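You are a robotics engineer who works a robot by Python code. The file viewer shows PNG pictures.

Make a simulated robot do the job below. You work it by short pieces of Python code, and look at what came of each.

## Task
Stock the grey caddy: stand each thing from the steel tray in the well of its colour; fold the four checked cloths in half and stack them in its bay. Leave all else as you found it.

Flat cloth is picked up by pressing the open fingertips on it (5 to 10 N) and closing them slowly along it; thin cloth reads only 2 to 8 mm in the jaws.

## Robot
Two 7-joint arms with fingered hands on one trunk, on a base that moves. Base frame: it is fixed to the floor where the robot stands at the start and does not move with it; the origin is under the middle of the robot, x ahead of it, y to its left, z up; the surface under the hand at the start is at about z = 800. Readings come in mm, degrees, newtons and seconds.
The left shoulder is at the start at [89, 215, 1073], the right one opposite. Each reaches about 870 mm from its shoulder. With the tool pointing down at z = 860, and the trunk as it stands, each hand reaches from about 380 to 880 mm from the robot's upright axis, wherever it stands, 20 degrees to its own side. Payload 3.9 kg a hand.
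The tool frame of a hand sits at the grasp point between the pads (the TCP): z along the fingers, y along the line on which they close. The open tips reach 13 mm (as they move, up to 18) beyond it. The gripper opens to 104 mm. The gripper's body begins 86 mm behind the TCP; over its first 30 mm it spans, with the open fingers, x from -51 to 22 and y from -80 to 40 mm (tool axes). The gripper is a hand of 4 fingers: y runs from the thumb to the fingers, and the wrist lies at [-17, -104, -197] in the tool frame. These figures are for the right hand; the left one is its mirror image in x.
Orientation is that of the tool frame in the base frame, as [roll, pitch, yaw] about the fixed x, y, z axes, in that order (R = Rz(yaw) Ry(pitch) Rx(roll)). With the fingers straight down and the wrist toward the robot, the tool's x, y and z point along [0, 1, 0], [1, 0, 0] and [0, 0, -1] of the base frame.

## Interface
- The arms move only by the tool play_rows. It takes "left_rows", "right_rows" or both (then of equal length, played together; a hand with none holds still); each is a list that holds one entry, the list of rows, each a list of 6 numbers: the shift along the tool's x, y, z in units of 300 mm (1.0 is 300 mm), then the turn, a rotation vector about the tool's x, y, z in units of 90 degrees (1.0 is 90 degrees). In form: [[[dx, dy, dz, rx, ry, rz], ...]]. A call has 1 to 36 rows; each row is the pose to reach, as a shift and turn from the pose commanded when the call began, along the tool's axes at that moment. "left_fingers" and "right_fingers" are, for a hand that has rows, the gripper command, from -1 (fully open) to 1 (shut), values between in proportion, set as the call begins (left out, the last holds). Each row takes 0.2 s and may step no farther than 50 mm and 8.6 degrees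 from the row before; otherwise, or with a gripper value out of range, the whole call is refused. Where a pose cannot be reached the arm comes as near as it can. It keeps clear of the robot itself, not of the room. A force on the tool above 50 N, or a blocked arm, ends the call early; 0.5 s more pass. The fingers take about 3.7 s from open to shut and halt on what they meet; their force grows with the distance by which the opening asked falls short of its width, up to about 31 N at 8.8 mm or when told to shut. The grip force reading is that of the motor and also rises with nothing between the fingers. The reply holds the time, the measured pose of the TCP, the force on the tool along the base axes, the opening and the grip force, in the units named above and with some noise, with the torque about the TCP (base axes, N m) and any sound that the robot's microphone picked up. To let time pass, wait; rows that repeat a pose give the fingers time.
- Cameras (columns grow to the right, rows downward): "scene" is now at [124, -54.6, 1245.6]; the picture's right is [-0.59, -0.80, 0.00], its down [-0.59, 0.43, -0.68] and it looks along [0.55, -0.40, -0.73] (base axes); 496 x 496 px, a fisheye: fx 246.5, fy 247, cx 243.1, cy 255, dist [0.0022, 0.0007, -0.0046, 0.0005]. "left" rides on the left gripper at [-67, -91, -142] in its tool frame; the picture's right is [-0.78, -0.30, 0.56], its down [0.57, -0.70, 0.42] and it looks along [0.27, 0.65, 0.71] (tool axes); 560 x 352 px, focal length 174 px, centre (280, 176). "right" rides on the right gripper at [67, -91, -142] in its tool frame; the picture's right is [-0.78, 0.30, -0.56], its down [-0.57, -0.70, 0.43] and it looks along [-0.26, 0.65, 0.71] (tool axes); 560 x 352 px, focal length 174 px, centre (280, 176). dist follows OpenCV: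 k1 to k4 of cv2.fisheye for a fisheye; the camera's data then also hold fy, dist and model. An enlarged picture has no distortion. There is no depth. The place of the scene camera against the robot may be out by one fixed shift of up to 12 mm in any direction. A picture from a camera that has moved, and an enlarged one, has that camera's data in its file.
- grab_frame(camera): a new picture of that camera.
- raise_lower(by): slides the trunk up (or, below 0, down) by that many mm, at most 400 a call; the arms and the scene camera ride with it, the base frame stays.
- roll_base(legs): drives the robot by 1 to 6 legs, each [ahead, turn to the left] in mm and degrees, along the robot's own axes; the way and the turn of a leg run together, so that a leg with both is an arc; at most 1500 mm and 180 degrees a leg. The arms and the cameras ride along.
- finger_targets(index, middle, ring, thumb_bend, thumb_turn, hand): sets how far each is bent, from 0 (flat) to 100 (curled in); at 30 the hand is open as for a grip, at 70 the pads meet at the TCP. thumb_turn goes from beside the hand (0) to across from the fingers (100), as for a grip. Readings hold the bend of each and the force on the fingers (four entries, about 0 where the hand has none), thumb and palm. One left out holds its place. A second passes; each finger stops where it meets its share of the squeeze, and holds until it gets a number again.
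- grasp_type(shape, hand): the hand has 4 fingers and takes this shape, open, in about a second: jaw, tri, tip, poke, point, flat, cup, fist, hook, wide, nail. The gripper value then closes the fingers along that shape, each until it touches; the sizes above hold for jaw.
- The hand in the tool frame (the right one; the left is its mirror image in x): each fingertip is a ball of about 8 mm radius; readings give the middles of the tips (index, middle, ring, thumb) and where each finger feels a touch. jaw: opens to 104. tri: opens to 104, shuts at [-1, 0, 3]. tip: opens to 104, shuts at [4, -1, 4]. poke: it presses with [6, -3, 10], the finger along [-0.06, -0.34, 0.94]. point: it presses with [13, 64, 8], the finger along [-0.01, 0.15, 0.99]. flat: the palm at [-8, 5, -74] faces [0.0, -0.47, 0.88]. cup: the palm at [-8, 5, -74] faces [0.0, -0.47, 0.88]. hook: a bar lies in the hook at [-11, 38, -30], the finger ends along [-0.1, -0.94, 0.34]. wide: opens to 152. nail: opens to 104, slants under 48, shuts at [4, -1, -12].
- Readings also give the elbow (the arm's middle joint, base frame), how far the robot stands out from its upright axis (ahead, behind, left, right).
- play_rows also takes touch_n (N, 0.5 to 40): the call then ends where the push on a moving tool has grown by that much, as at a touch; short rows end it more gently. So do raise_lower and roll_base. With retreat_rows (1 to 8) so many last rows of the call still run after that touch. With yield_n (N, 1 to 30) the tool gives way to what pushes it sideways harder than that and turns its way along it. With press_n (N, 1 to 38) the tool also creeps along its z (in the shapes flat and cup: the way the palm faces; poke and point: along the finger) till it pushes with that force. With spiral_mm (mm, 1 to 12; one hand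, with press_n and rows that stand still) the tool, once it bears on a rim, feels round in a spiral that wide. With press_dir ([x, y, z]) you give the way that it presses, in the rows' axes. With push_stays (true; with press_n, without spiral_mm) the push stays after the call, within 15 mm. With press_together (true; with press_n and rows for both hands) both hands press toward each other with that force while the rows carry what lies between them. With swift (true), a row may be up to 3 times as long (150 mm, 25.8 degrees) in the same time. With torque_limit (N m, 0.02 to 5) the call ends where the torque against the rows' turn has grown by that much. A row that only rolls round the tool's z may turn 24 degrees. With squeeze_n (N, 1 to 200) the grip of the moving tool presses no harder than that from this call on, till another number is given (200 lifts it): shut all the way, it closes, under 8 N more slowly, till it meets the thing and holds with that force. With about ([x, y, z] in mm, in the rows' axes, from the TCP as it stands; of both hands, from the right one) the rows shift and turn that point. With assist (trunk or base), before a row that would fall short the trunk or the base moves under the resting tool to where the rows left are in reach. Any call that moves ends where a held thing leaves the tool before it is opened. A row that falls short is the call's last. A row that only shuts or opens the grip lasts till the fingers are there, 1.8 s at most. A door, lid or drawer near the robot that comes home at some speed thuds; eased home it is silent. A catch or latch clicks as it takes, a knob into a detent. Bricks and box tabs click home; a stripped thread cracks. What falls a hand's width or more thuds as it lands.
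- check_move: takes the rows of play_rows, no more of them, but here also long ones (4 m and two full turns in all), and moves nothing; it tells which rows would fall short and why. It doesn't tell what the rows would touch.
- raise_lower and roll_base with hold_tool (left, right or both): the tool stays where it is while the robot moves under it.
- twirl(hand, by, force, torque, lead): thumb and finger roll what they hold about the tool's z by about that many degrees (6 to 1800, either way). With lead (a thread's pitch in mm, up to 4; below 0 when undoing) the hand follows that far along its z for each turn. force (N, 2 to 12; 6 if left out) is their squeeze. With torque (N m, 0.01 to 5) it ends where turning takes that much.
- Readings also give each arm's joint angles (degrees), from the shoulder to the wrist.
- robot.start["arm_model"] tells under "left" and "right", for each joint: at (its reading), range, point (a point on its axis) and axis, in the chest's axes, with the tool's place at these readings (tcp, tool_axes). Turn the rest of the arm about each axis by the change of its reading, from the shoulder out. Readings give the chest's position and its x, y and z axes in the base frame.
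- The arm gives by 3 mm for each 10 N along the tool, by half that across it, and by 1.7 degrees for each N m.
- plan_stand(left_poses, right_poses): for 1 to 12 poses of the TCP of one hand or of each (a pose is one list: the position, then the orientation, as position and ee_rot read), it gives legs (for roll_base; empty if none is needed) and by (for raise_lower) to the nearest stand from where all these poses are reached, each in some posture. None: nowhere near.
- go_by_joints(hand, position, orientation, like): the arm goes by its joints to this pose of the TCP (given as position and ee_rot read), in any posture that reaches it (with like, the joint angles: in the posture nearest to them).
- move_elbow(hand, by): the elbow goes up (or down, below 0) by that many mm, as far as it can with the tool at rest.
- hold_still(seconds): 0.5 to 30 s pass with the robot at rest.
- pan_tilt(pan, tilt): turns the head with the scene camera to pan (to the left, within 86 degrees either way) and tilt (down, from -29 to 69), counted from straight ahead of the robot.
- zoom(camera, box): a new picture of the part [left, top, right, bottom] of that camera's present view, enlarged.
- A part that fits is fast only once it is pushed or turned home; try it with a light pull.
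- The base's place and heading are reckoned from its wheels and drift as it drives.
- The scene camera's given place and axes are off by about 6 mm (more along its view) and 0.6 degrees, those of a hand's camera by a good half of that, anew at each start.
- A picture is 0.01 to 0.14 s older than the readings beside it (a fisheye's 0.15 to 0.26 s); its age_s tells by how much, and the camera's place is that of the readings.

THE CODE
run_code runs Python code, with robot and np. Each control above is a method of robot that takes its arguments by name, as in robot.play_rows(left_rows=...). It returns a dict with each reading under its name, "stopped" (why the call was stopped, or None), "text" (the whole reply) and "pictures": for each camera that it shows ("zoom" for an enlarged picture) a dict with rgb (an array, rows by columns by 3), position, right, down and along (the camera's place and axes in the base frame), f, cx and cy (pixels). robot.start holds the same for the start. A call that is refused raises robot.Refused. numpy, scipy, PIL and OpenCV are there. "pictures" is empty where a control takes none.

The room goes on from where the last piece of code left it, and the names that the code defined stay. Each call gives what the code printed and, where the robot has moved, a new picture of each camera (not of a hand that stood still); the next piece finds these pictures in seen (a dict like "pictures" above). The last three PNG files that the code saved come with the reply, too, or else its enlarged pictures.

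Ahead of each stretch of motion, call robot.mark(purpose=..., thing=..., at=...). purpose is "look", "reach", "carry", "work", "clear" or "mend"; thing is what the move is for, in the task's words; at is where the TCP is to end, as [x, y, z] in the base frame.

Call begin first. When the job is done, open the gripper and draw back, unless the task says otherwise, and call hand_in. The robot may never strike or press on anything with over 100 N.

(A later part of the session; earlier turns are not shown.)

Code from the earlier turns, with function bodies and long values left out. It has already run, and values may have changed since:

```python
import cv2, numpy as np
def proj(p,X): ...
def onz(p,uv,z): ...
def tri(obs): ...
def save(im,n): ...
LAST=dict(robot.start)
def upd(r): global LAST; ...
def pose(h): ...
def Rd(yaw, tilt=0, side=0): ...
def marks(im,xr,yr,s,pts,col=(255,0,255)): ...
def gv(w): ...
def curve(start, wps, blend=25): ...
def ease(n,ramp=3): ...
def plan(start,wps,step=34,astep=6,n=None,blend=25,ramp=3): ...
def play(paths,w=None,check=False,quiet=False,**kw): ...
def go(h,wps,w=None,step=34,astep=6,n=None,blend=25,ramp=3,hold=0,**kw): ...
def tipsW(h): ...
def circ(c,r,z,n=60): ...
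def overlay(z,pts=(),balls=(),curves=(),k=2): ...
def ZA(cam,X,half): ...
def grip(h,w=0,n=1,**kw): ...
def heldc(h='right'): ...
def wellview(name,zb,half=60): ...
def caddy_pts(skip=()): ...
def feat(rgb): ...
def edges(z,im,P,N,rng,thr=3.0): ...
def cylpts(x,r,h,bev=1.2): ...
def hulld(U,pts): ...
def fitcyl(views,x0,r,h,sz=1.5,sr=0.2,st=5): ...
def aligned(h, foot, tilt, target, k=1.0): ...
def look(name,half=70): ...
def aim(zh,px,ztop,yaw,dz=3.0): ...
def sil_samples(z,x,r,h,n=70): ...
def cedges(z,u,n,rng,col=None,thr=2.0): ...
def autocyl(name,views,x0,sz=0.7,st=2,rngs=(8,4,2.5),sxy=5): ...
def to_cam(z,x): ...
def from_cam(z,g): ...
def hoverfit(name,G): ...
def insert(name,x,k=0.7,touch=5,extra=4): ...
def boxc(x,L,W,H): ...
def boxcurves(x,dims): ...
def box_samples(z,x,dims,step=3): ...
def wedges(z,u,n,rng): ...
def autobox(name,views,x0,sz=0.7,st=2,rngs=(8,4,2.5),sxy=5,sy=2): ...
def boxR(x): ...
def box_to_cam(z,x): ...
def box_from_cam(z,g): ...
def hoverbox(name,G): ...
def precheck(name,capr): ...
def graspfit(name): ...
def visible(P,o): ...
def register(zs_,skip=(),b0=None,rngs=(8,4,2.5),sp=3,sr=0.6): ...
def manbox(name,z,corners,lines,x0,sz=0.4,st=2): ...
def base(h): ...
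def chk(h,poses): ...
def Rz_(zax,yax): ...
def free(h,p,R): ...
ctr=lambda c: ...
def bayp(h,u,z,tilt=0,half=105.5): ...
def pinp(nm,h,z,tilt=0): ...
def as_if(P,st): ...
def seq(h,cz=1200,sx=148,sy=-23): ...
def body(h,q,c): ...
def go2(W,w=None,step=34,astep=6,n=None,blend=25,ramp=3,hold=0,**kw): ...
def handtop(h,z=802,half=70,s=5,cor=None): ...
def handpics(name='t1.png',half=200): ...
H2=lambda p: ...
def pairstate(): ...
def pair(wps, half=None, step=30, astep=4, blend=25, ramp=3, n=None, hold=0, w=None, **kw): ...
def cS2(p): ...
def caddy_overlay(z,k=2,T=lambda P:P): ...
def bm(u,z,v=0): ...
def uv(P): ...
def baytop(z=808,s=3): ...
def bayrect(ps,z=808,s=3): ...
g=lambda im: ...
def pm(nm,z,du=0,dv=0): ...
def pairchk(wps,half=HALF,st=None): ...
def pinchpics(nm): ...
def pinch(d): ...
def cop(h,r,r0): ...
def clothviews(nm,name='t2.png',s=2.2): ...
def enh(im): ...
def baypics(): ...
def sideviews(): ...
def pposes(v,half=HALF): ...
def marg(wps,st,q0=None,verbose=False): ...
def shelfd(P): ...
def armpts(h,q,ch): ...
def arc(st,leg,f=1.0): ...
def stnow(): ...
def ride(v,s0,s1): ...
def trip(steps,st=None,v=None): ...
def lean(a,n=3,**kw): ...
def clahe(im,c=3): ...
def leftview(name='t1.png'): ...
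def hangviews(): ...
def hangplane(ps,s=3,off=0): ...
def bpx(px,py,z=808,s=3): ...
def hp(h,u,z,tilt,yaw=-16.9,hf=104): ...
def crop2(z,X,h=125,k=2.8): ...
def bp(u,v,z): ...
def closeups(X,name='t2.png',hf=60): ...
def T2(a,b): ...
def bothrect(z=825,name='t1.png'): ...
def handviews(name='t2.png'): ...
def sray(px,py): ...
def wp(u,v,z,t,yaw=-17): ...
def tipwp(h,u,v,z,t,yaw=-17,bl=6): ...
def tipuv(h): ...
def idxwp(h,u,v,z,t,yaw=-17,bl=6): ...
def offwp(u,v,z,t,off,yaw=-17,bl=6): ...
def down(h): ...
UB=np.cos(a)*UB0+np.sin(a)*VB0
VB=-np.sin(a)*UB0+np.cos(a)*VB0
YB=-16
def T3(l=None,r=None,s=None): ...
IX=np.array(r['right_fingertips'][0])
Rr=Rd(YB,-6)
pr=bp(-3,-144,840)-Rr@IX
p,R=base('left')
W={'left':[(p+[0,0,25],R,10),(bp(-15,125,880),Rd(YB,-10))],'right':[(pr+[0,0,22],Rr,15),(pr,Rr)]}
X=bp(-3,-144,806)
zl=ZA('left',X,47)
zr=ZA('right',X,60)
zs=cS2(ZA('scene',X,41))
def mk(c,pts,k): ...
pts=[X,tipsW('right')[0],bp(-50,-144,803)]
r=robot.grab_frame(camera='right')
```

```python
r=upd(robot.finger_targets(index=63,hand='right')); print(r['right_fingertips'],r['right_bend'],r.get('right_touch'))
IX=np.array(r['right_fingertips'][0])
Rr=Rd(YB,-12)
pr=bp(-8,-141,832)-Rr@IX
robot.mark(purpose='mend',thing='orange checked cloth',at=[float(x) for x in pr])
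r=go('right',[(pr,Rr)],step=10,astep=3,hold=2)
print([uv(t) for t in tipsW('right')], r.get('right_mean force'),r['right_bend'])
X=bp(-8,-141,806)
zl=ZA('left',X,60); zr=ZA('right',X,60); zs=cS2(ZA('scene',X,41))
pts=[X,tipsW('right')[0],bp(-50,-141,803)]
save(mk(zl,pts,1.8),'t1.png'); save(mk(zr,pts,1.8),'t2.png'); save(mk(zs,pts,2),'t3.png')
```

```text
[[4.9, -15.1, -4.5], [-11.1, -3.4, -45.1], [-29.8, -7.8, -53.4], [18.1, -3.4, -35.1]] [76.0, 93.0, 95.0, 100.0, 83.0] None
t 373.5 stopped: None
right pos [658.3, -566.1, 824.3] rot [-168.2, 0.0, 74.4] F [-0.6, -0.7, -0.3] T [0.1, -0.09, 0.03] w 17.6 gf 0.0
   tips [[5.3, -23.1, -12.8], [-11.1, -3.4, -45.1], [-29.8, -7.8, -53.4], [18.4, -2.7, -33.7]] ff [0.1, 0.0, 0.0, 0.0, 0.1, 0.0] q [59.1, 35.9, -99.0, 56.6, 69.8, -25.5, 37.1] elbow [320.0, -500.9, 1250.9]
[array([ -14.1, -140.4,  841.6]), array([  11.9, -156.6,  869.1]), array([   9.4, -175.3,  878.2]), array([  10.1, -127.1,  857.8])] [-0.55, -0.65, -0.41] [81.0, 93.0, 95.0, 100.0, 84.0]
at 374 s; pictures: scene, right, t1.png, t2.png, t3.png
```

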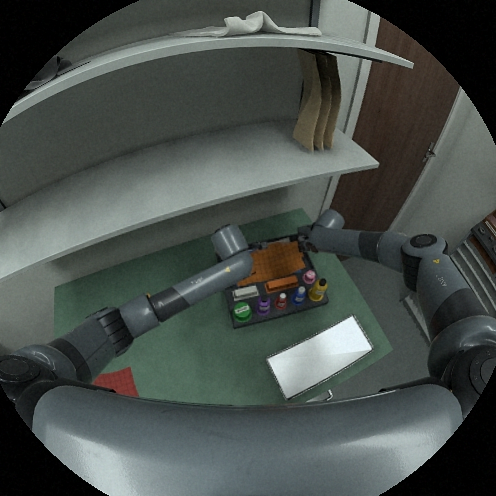

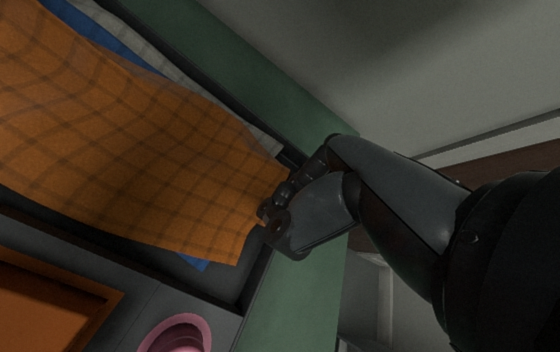

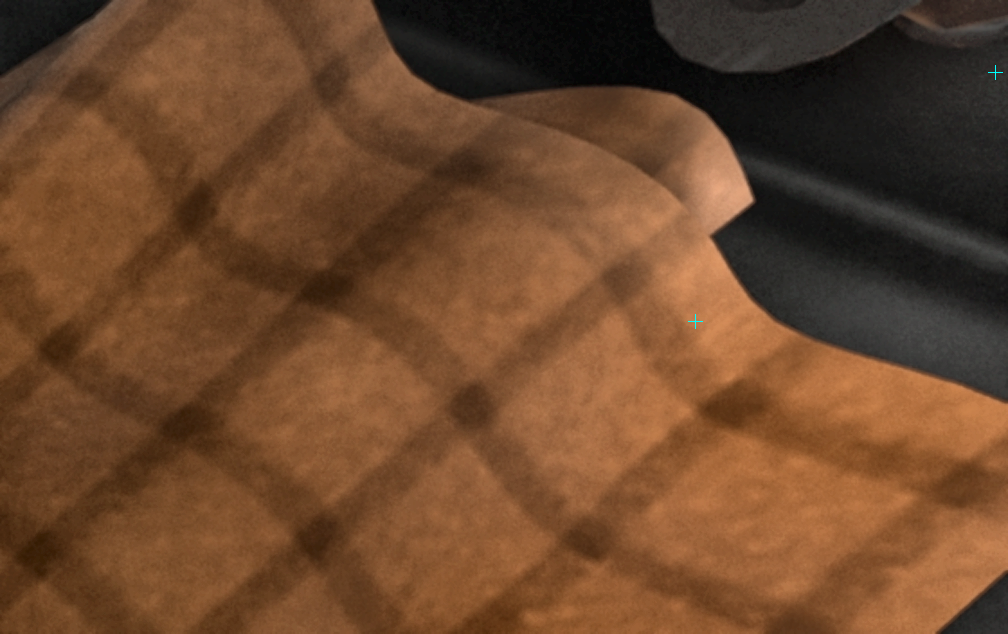

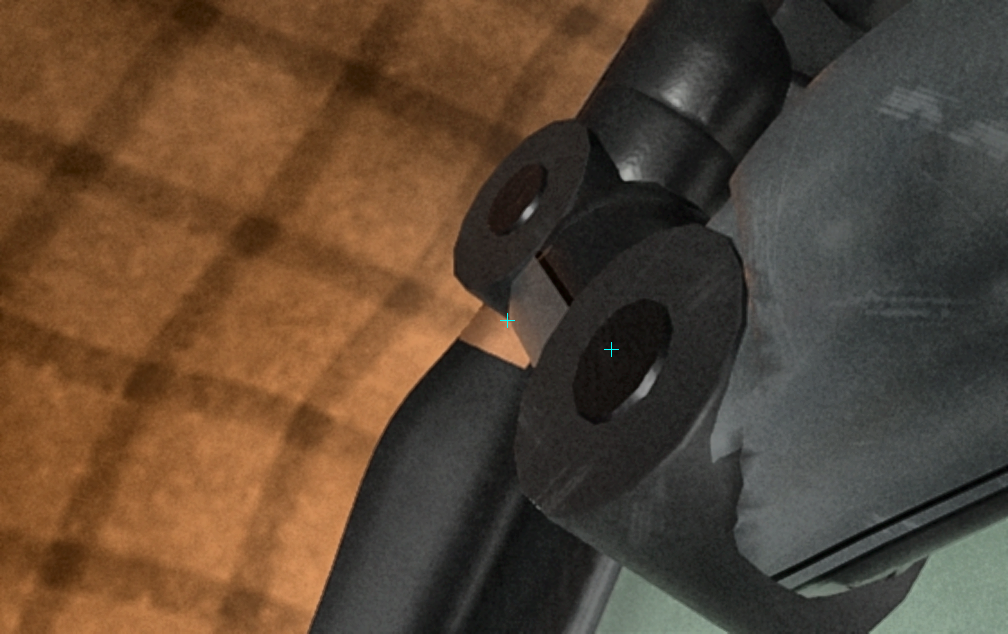

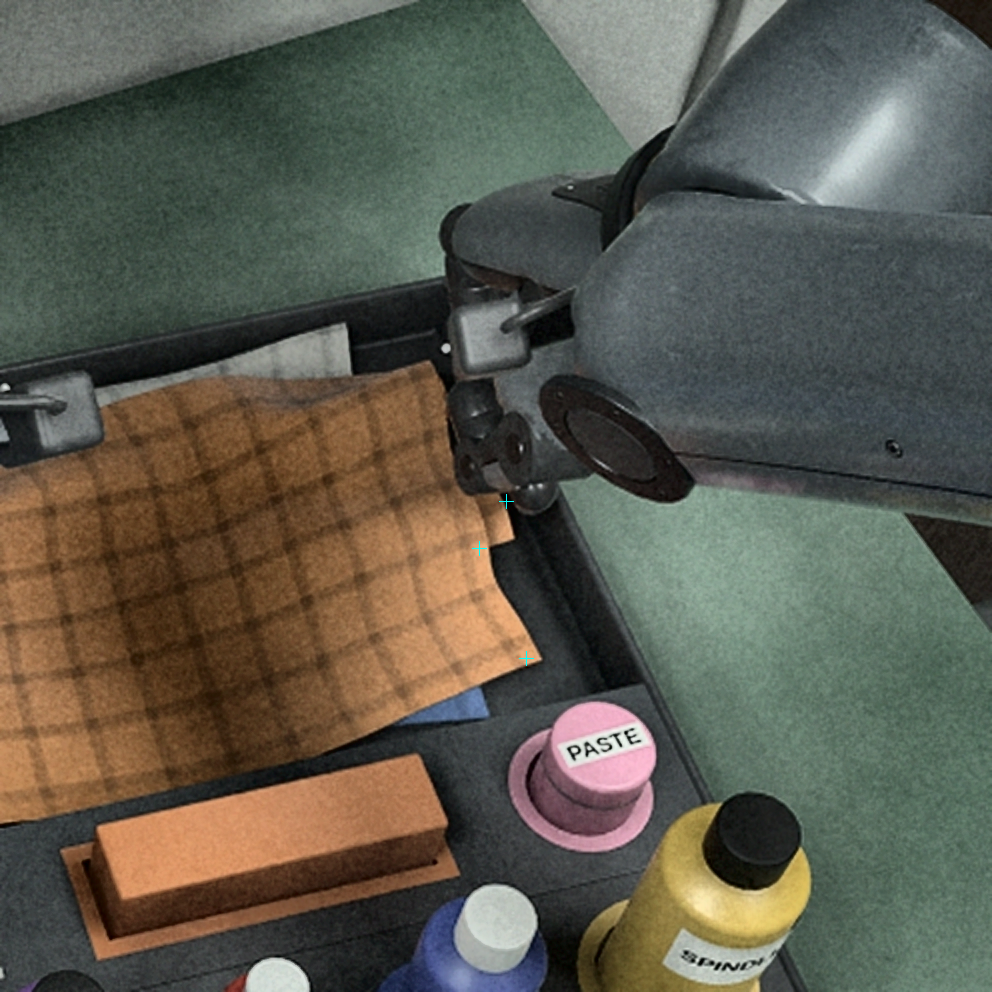

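```python
print(r['text'])
X=pose('right')[0]
zl=ZA('left',X,110); save(g(zl['rgb']),'t1.png')
print(robot.start['text'][:200])
```

```text
time_s: 373.5
left_position: [712.0, -300.8, 879.1]
left_ee_rot: [-169.8, 0.0, 74.2]
left_ft_force: [0.3, 0.3, -0.1]
left_mean force: [0.25, 0.32, -0.07]
left_ft_torque: [-0.05, 0.03, -0.02]
left_grip_width: 6.8
left_finger_force: 0.1
left_shape: tri
left_bend: [66.0, 67.0, 95.0, 67.0, 100.0]
left_finger forces: [0.1, 0.0, 0.0, 0.0, 0.1, 0.0]
left_fingertips: [[-7.7, 12.8, 4.3], [11.1, 11.7, 3.9], [30.0, -7.8, -53.6], [-0.3, -12.3, 2.8]]
left_joint angles: [30.3, 18.3, -55.5, 80.1, 9.4, -74.0, 73.9]
left_elbow: [546.3, 64.0, 1131.0]
right_position: [658.3, -566.1, 824.3]
right_ee_rot: [-168.2, 0.0, 74.4]
right_ft_force: [-0.6, -0.7, -0.3]
right_mean force: [-0.55, -0.65, -0.41]
right_ft_torque: [0.1, -0.09, 0.03]
right_grip_width: 17.6
right_finger_force: 0.0
right_shape: fingers
right_bend: [81.0, 93.0, 95.0, 100.0, 84.0]
right_finger forces: [0.1, 0.0, 0.0, 0.0, 0.1, 0.0]
right_fingertips: [[5.3, -23.1, -12.8], [-11.1, -3.4, -45.1], [-29.8, -7.8, -53.4], [18.4, -2.7, -33.7]]
right_joint angles: [59.1, 35.9, -99.0, 56.6, 69.8, -25.5, 37.1]
right_elbow: [320.0, -500.9, 1250.9]
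right joints allow a turn about the tool's z of: [60.0, 0.0]
trunk travel left (down, up): [-818.0, 122.0]
robot x, y, heading: [199.1, -53.9, -29.8]
stands out: [720.0, 240.0, 350.0, 400.0]
chest position: [199.5, -54.3, 1365.0]
chest axes: [[0.8658, -0.5005, -0.0003], [0.5005, 0.8658, 0.0], [0.0002, -0.0001, 1.0]]
head pan, tilt: [0.1, 56.1]
time_s: 0.0
left_position: [604.8, -43.6, 1077.0]
left_ee_rot: [179.9, 0.2, 90.0]
left_ft_force: [0.0, 0.0, 0.0]
left_ft_torque: [0.0, 0.0, 0.0]
left_grip_width: 103.6
left_finger_force: 0.1
left_shap
at 374 s; pictures: t1.png
```

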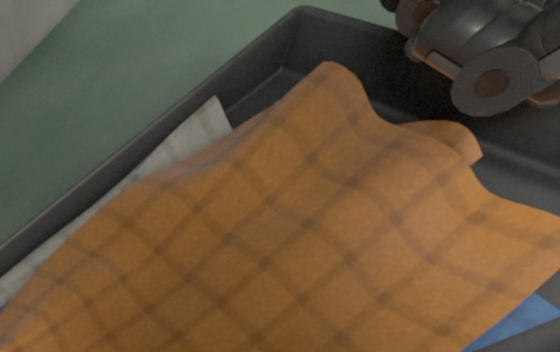

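```python
r=upd(robot.hold_still(seconds=1.5)); print(r['right_fingertips'],r['right_bend'],r.get('right_touch'),r['right_finger forces'],r['right_finger_force'],r['right_mean force'])
```

```text
[[5.3, -23.1, -12.8], [-11.1, -3.4, -45.1], [-29.8, -7.8, -53.4], [18.4, -2.7, -33.7]] [81.0, 93.0, 95.0, 100.0, 84.0] None [0.0, 0.0, 0.0, 0.0, 0.1, 0.0] 0.0 [-0.56, -0.71, -0.25]
at 375 s; pictures: scene
```

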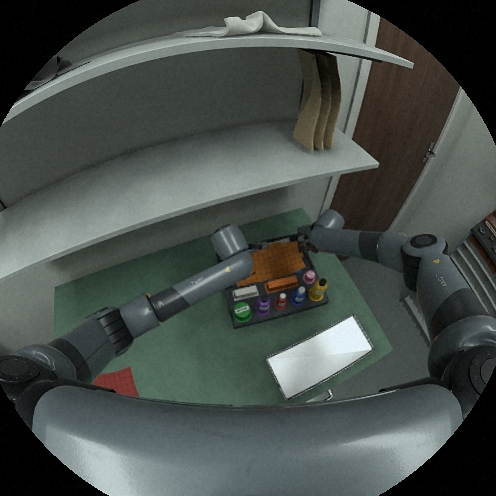

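```python
p,R=base('right')
robot.mark(purpose='mend',thing='orange checked cloth',at=[float(x) for x in p+[0,0,26]])
r=go('right',[(p+[0,0,26]-14*UB,R)],n=3,ramp=1,quiet=True)
r=upd(robot.finger_targets(index=55,hand='right')); print(r['right_fingertips'],r['right_bend'],r.get('right_touch')); print(r['text'][-900:])
```

```text
[[5.8, -24.0, -16.2], [-11.1, -3.4, -45.1], [-29.8, -7.8, -53.4], [18.5, -0.6, -33.2]] [82.0, 93.0, 95.0, 100.0, 84.0] None
55.5, 80.1, 9.4, -74.0, 73.9]
left_elbow: [546.3, 64.0, 1131.0]
right_position: [644.9, -562.2, 849.7]
right_ee_rot: [-168.1, -0.1, 74.4]
right_ft_force: [0.0, -0.7, 0.2]
right_mean force: [-0.08, -0.8, 0.19]
right_ft_torque: [0.09, 0.01, 0.03]
right_grip_width: 17.2
right_finger_force: 0.0
right_shape: fingers
right_bend: [82.0, 93.0, 95.0, 100.0, 84.0]
right_finger forces: [0.0, 0.0, 0.1, 0.0, 0.0, 0.0]
right_fingertips: [[5.8, -24.0, -16.2], [-11.1, -3.4, -45.1], [-29.8, -7.8, -53.4], [18.5, -0.6, -33.2]]
right_joint angles: [60.1, 43.4, -98.3, 68.2, 62.4, -27.9, 44.7]
right_elbow: [298.0, -525.0, 1272.1]
trunk travel left (down, up): [-818.0, 122.0]
robot x, y, heading: [199.1, -53.9, -29.8]
stands out: [710.0, 240.0, 350.0, 440.0]
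chest position: [199.4, -54.3, 1365.0]
chest axes: [[0.8657, -0.5005, -0.0002], [0.5005, 0.8657, 0.0], [0.0002, -0.0002, 1.0]]
head pan, tilt: [0.1, 56.1]
at 377 s; pictures: scene, right
```

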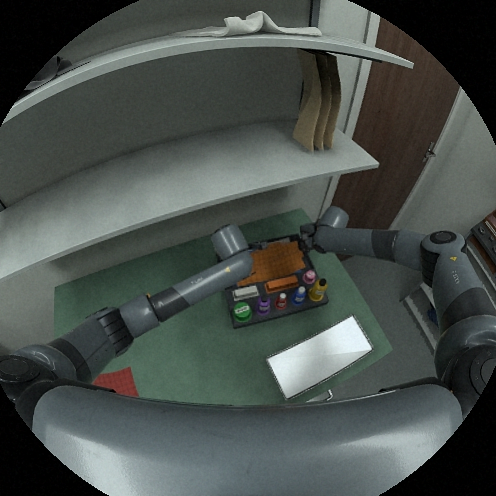

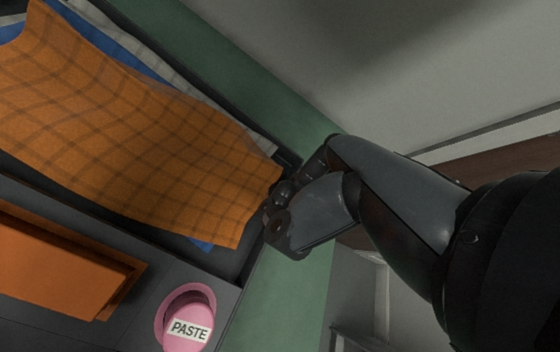

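```python
IXP=np.array([13,63,0.]); Rr=Rd(-38,-25)
pr=bp(-8,-141,848)-Rr@IXP; print(uv(pr))
ps=plan(base('right'),[(pr,Rr)],step=20,astep=5)
play({'right':ps+[(bp(-8,-141,810)-Rr@IXP,Rr),(bp(-48,-141,810)-Rr@IXP,Rr)]},check=True)
for u in (-8,-48):
    p_=bp(u,-141,810)-Rr@IXP
    print([uv(p_+Rr@np.array(q)) for q in ([0,-52,-45],[22,-80,-86],[-51,-80,-86],[-11,20,-20],[20,-20,-20],[67,-91,-142])])
print(uv(pose('left')[0]+pose('left')[1]@np.array([-67,-91,-142])))
```

```text
[ -65.8 -131.6  874.6]
every row is in reach
right fingertips at the last pose, as now bent (base frame): [[545.0, -509.0, 861.0], [561.0, -541.0, 879.0], [549.0, -556.0, 888.0], [576.0, -516.0, 868.0]]
[array([ -91.8, -121. ,  899.4]), array([-91. , -97.6, 948.4]), array([-118.5, -165.2,  948.4]), array([ -45.3, -151.8,  846.3]), array([ -67.2, -109.4,  863.2]), array([ -61.4,  -61. , 1003.8])]
[array([-131.8, -121. ,  899.4]), array([-131. ,  -97.6,  948.4]), array([-158.5, -165.2,  948.4]), array([ -85.3, -151.8,  846.3]), array([-107.2, -109.4,  863.2]), array([-101.4,  -61. , 1003.8])]
[ -79.7   57.2 1034.9]
at 377 s; pictures: scene
```

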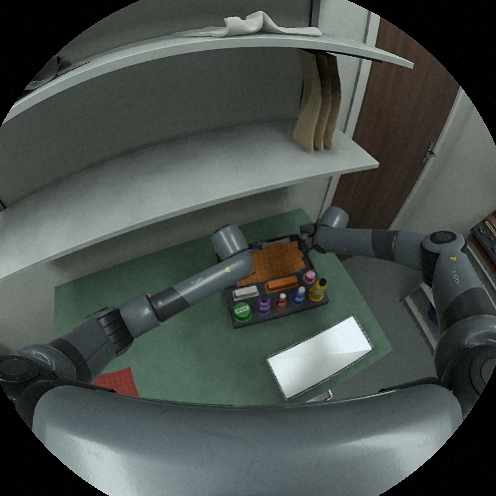

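```python
Rr=Rd(-30,-33)
pr=bp(-8,-141,848)-Rr@IXP; print(uv(pr))
ps=plan(base('right'),[(pr,Rr)],step=20,astep=5)
c=play({'right':ps+[(bp(-8,-141,810)-Rr@IXP,Rr),(bp(-44,-141,810)-Rr@IXP,Rr)]},check=True)
p_=bp(-44,-141,810)-Rr@IXP
print([uv(p_+Rr@np.array(q)) for q in ([0,-52,-45],[22,-80,-86],[-51,-80,-86],[-11,20,-20],[20,-20,-20],[67,-91,-142])])
if 'every row is in reach' in c['text']:
    robot.mark(purpose='mend',thing='orange checked cloth',at=[float(x) for x in pr])
    r=play({'right':ps})
    r=upd(robot.grasp_type(shape='point',hand='right')); print(r['right_fingertips'],r['right_bend'],r.get('right_touch'),[uv(t) for t in tipsW('right')])
```

```text
[ -62.4 -140.7  882.3]
every row is in reach
right fingertips at the last pose, as now bent (base frame): [[551.0, -523.0, 871.0], [573.0, -554.0, 884.0], [564.0, -571.0, 893.0], [583.0, -526.0, 873.0]]
[array([-116.9, -136.1,  910.4]), array([-112.7, -114.5,  960. ]), array([-130.5, -185.3,  960. ]), array([ -74.3, -158.1,  850.2]), array([ -99.2, -119.9,  872. ]), array([ -81.1,  -76. , 1013. ])]
t 378.8 stopped: None
right pos [593.7, -542.2, 882.2] rot [-147.0, -0.2, 59.9] F [-0.3, -0.7, 0.3] T [0.1, -0.04, -0.01] w 17.2 gf 0.1
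   tips [[5.8, -24.0, -16.2], [-11.1, -3.4, -45.1], [-29.8, -7.8, -53.4], [18.5, -0.6, -33.2]] ff [0.0, 0.1, 0.0, 0.0, 0.0, 0.0] q [65.6, 44.7, -96.3, 70.7, 85.1, -51.6, 42.7] elbow [310.2, -529.0, 1299.1]
[[12.6, 65.8, -0.8], [-11.0, -7.0, -53.5], [-30.1, -11.6, -55.9], [20.8, 33.7, -26.5]] [27.0, 98.0, 96.0, 96.0, 84.0] None [array([  -5.8, -141.8,  847. ]), array([ -43. , -157.1,  930.7]), array([ -50.1, -175. ,  935.2]), array([ -16.4, -130.8,  886. ])]
at 380 s; pictures: scene, right
```

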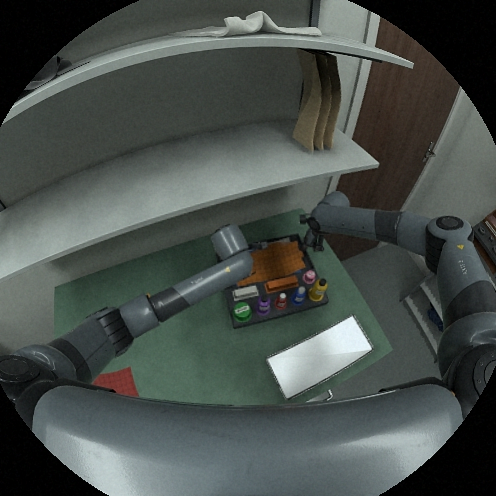

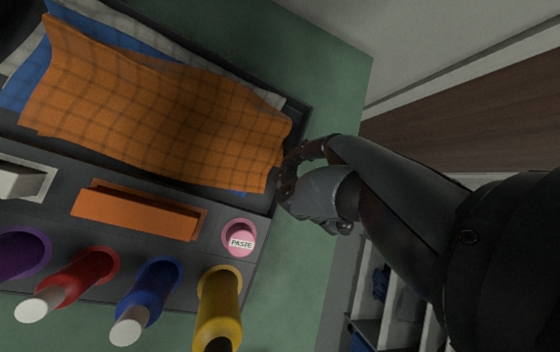

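```python
IXP=np.array(LAST['right_fingertips'][0])
pr=bp(-9,-141,833)-Rr@IXP
robot.mark(purpose='mend',thing='orange checked cloth',at=[float(x) for x in pr])
r=go('right',[(pr,Rr)],n=3,ramp=1,hold=2)
print([uv(t) for t in tipsW('right')], r.get('right_mean force'),r['right_bend'])
X=bp(-9,-141,806)
zl=ZA('left',X,80); zr=ZA('right',X,60); zs=cS2(ZA('scene',X,41))
pts=[X,tipsW('right')[0],bp(-50,-141,803)]
save(mk(zl,pts,1.8),'t1.png'); save(mk(zr,pts,1.8),'t2.png'); save(mk(zs,pts,2),'t3.png')
```

```text
t 381.6 stopped: None
right pos [590.6, -540.6, 867.6] rot [-147.0, -0.2, 60.0] F [-0.3, -1.1, 0.2] T [0.17, -0.04, -0.01] w 96.0 gf 0.1
   tips [[13.0, 62.7, 0.4], [-11.3, -6.7, -56.2], [-30.0, -10.6, -60.9], [18.3, 29.6, -25.8]] ff [0.0, 0.0, 0.0, 0.0, 0.0, 0.1] q [64.2, 43.4, -96.4, 69.1, 84.4, -50.5, 42.5] elbow [311.1, -526.0, 1289.9]
[array([ -12.2, -139.6,  833.2]), array([ -44.7, -156.8,  918.3]), array([ -50. , -174.8,  924.3]), array([ -24. , -131.3,  873.2])] [-0.4, -1.1, 0.12] [29.0, 100.0, 100.0, 100.0, 87.0]
at 382 s; pictures: scene, right, t1.png, t2.png, t3.png
```

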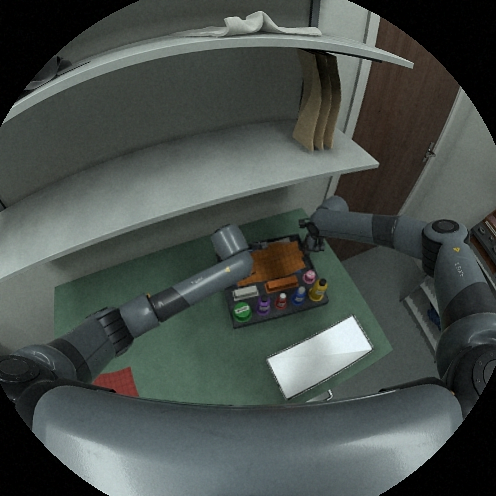

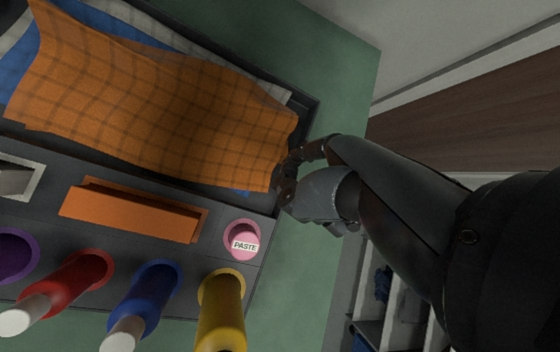

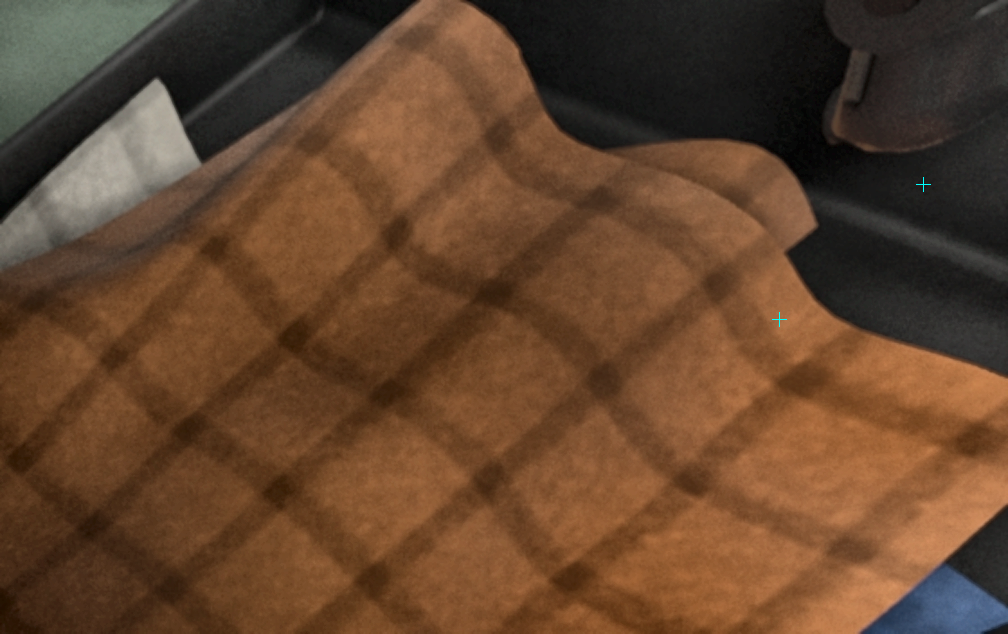

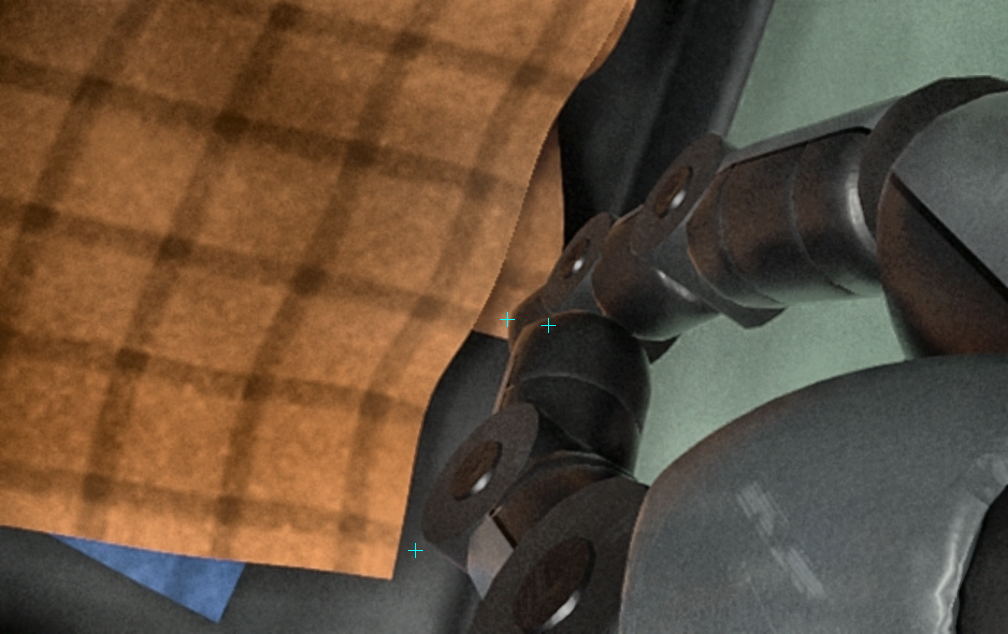

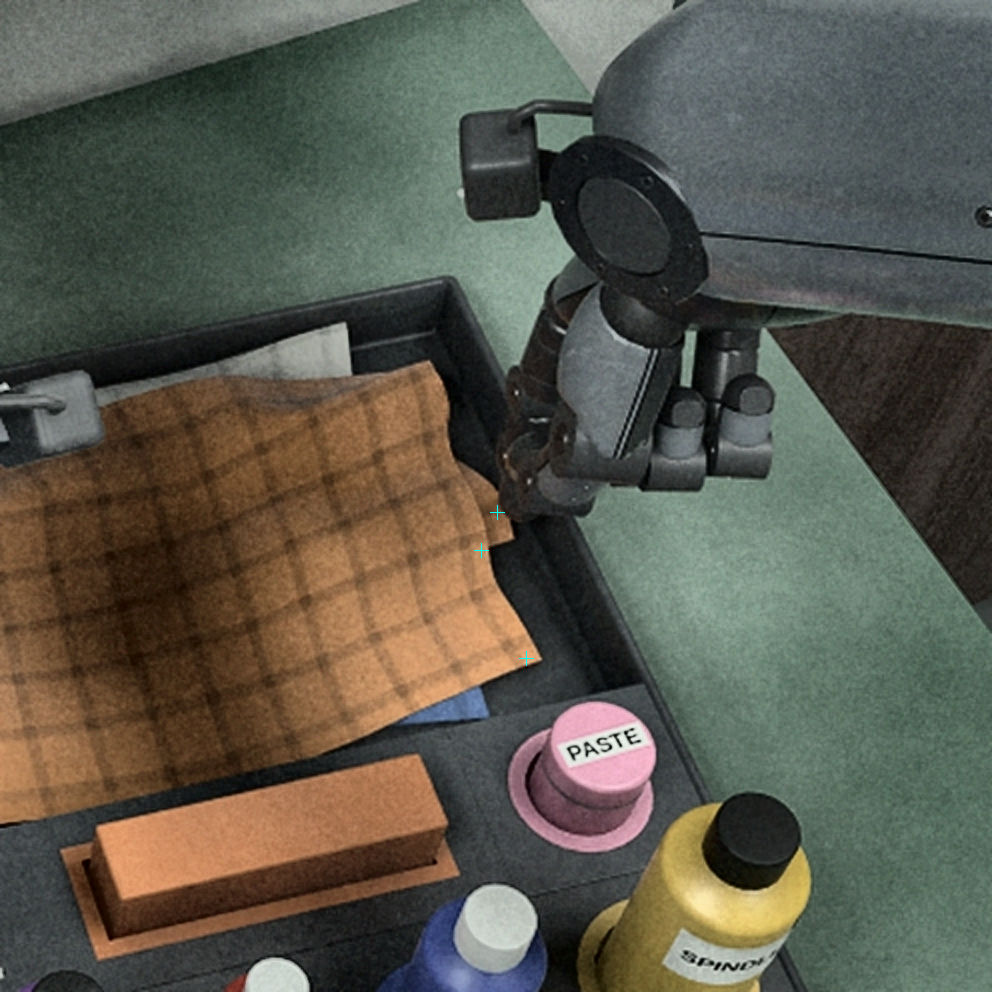

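```python
IXP=np.array([13,62.7,0.4])
pr=bp(-5,-140,812.5)-Rr@IXP
robot.mark(purpose='mend',thing='orange checked cloth',at=[float(x) for x in pr])
r=go('right',[(pr+[0,0,17],Rr,4),(pr,Rr)],n=7,ramp=2,hold=3,touch_n=4)
print([uv(t) for t in tipsW('right')], r.get('right_mean force'),r['right_bend'],r.get('right_touch'))
X=bp(-9,-141,812)
zl=ZA('left',X,80); zr=ZA('right',X,60); zs=cS2(ZA('scene',X,41))
pts=[tipsW('right')[0]]
save(mk(zl,pts,1.8),'t1.png'); save(mk(zr,pts,1.8),'t2.png'); save(mk(zs,pts,2),'t3.png')
```

```text
t 383.8 stopped: None
right pos [597.4, -542.4, 846.7] rot [-147.1, -0.2, 60.0] F [-0.5, -0.9, 0.7] T [0.13, -0.07, -0.01] w 96.0 gf 0.0
   tips [[13.0, 62.7, 0.4], [-11.3, -6.7, -56.2], [-30.0, -10.6, -60.9], [18.3, 29.6, -25.8]] ff [0.0, 0.0, 0.0, 0.0, 0.0, 0.1] q [62.2, 38.5, -95.6, 61.3, 85.5, -49.8, 39.0] elbow [322.1, -509.9, 1271.0]
[array([  -5.1, -139.5,  812.4]), array([ -37.8, -156.6,  897.5]), array([ -43. , -174.6,  903.5]), array([ -17. , -131.2,  852.3])] [-0.55, -0.9, 0.63] [29.0, 100.0, 100.0, 100.0, 87.0] None
at 384 s; pictures: scene, right, t1.png, t2.png, t3.png
```

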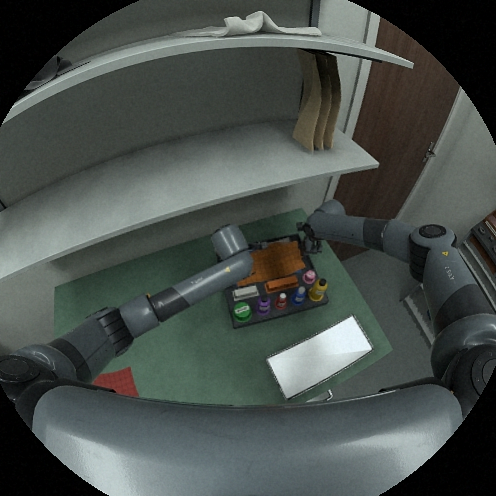

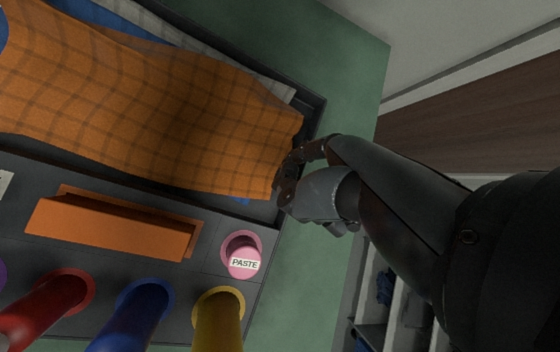

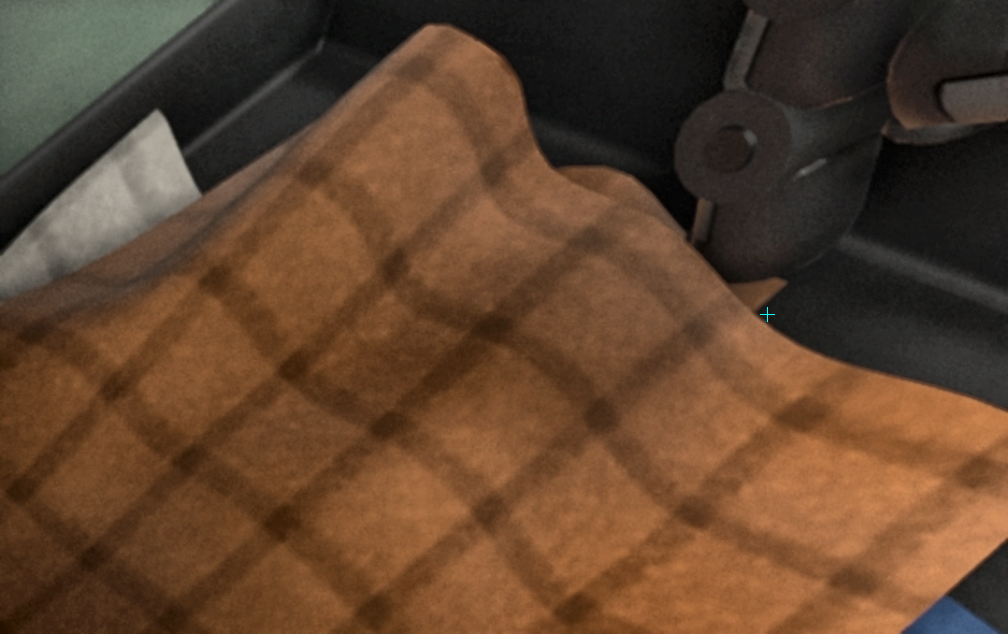

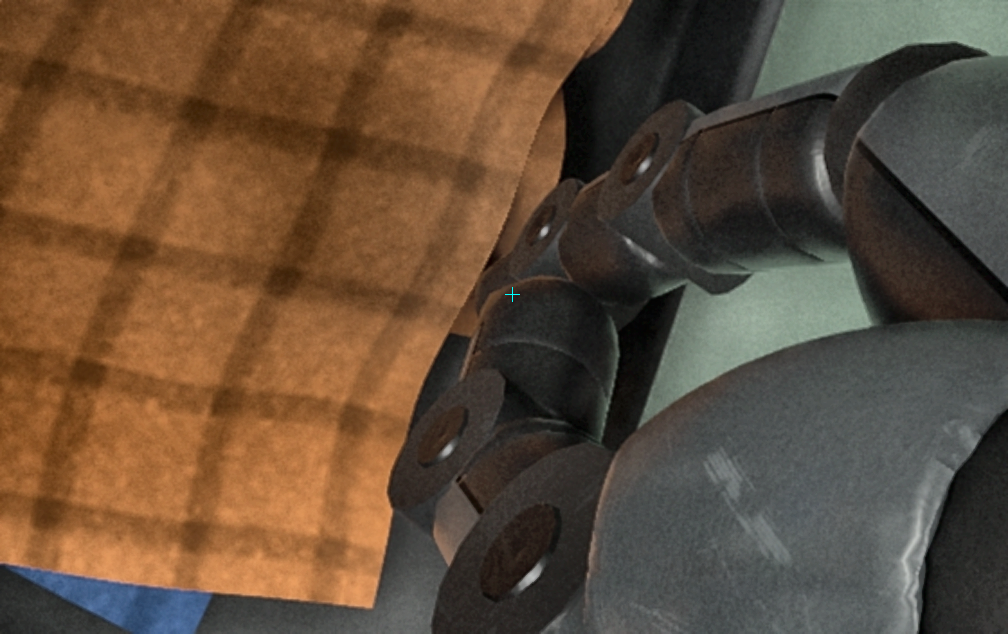

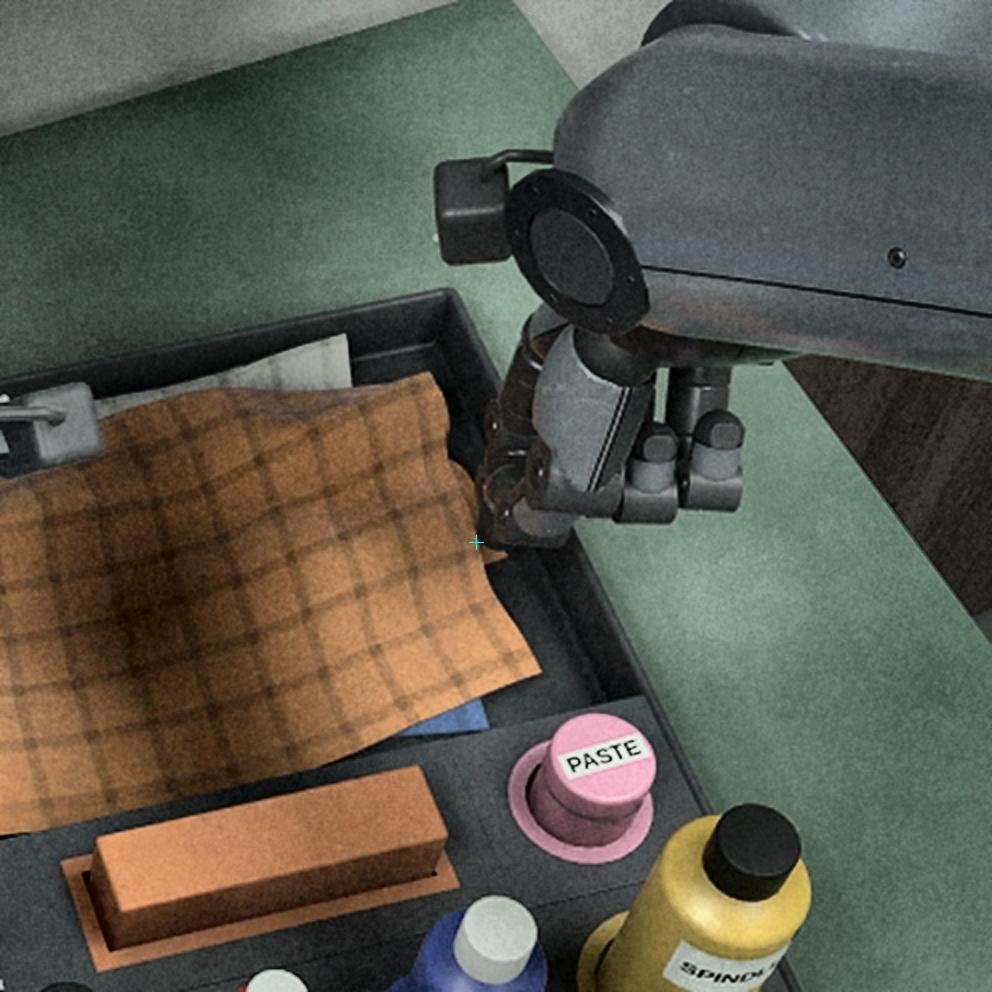

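```python
p,R=base('right')
t_=p+[0,0,-3]+1.5*VB+0.5*UB
robot.mark(purpose='mend',thing='orange checked cloth',at=[float(x) for x in t_])
r=go('right',[(t_,R)],n=2,ramp=1,hold=3)
print([uv(t) for t in tipsW('right')], r.get('right_mean force'),r['right_bend'],r.get('right_touch'))
zl=ZA('left',X,80); zr=ZA('right',X,60); zs=cS2(ZA('scene',X,41))
save(mk(zl,[],1.8),'t1.png'); save(mk(zr,[],1.8),'t2.png')
```

```text
t 384.9 stopped: None
right pos [598.4, -541.6, 843.5] rot [-147.1, -0.2, 60.0] F [-0.5, -0.7, 0.4] T [0.1, -0.07, -0.01] w 96.0 gf 0.1
   tips [[13.0, 62.7, 0.4], [-11.3, -6.7, -56.2], [-30.0, -10.6, -60.9], [18.3, 29.6, -25.8]] ff [0.1, 0.0, 0.0, 0.1, 0.0, 0.0] q [62.0, 37.9, -95.5, 60.4, 85.5, -49.6, 38.7] elbow [324.1, -508.1, 1269.1]
[array([  -4.3, -138.4,  809.2]), array([ -37. , -155.6,  894.3]), array([ -42.3, -173.6,  900.3]), array([ -16.2, -130.1,  849.1])] [-0.47, -0.89, 0.37] [29.0, 100.0, 100.0, 100.0, 87.0] None
at 385 s; pictures: scene, right, t1.png, t2.png
```

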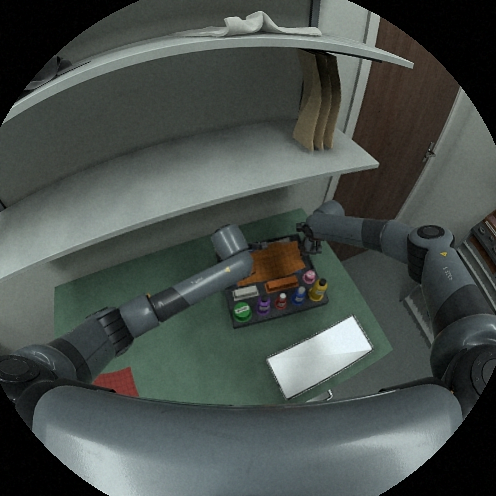

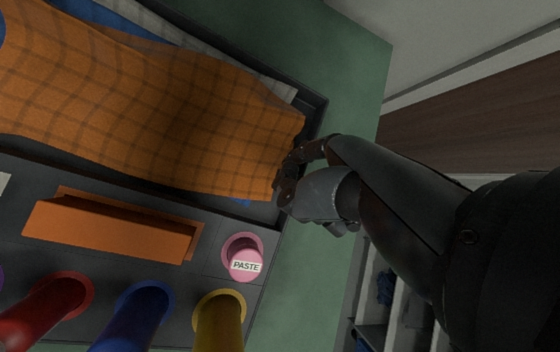

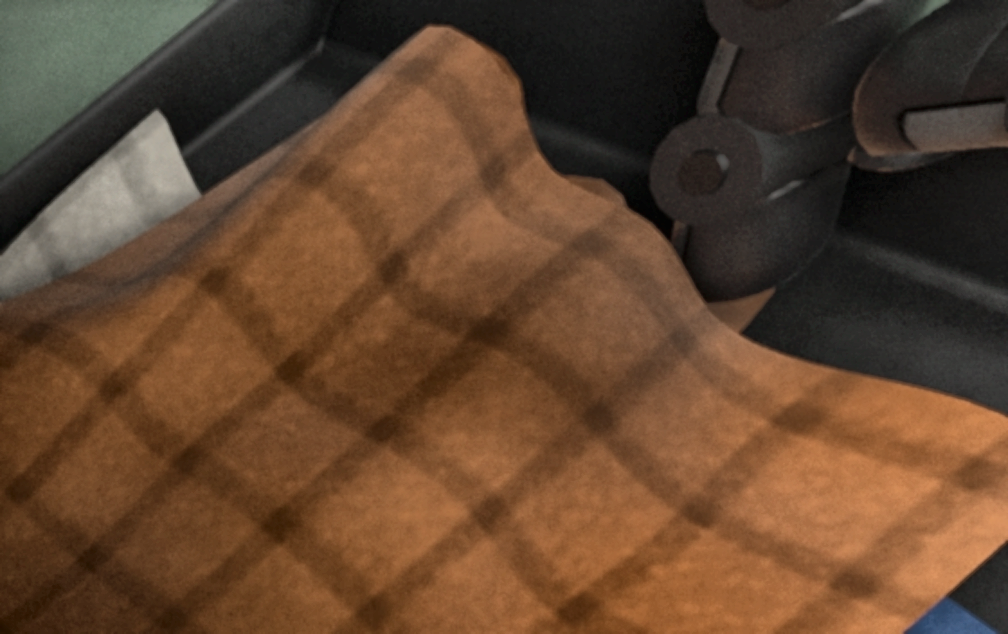

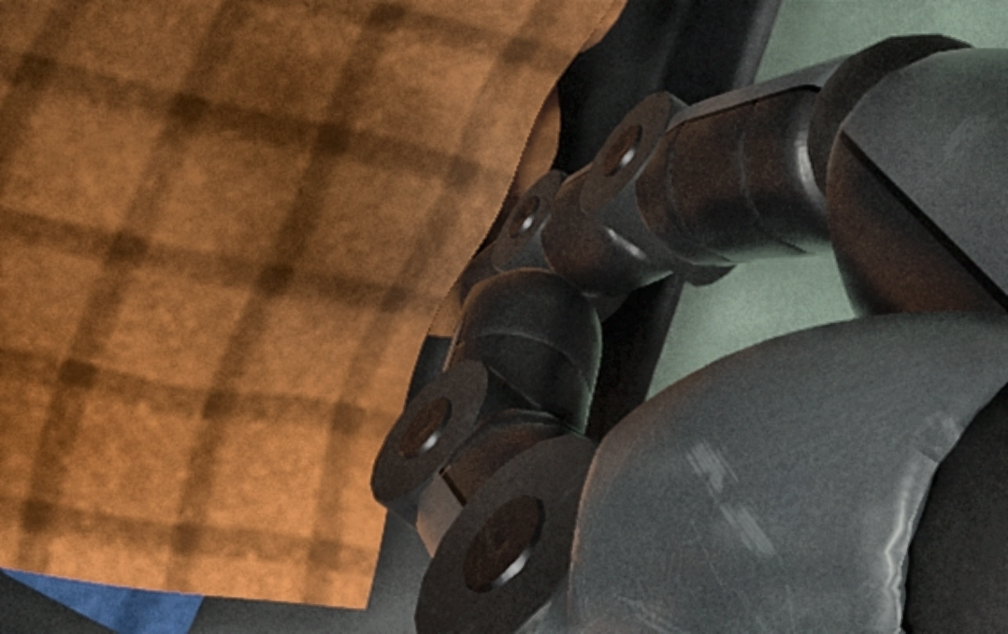

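```python
p,R=base('right')
robot.mark(purpose='mend',thing='orange checked cloth',at=[float(x) for x in p+[0,0,-3]])
r=play({'right':[(p,R)]*5},press_n=2.5,press_dir=down('right'))
print([uv(t) for t in tipsW('right')], r.get('right_mean force'),r['right_bend'],r.get('right_touch'))
zl=ZA('left',X,80); zr=ZA('right',X,60); zs=cS2(ZA('scene',X,41))
save(mk(zl,[],1.8),'t1.png'); save(mk(zr,[],1.8),'t2.png')
```

```text
t 386.1 stopped: None
right pos [598.3, -541.5, 842.8] rot [-147.4, -0.2, 60.0] F [-0.2, -1.0, 2.9] T [0.05, -0.22, -0.02] w 96.0 gf 0.1
   tips [[13.0, 62.7, 0.4], [-11.3, -6.7, -56.2], [-30.0, -10.6, -60.9], [18.3, 29.6, -25.8]] ff [0.0, 0.1, 0.1, 0.0, 0.0, 0.0] q [61.8, 38.0, -95.5, 60.6, 85.1, -49.3, 39.0] elbow [323.1, -508.0, 1268.1]
[array([  -4.3, -138.4,  808.7]), array([ -37.4, -155.5,  893.7]), array([ -42.7, -173.4,  899.7]), array([ -16.4, -130.1,  848.7])] [-0.31, -0.9, 1.97] [30.0, 100.0, 100.0, 100.0, 87.0] None
at 386 s; pictures: scene, t1.png, t2.png
```

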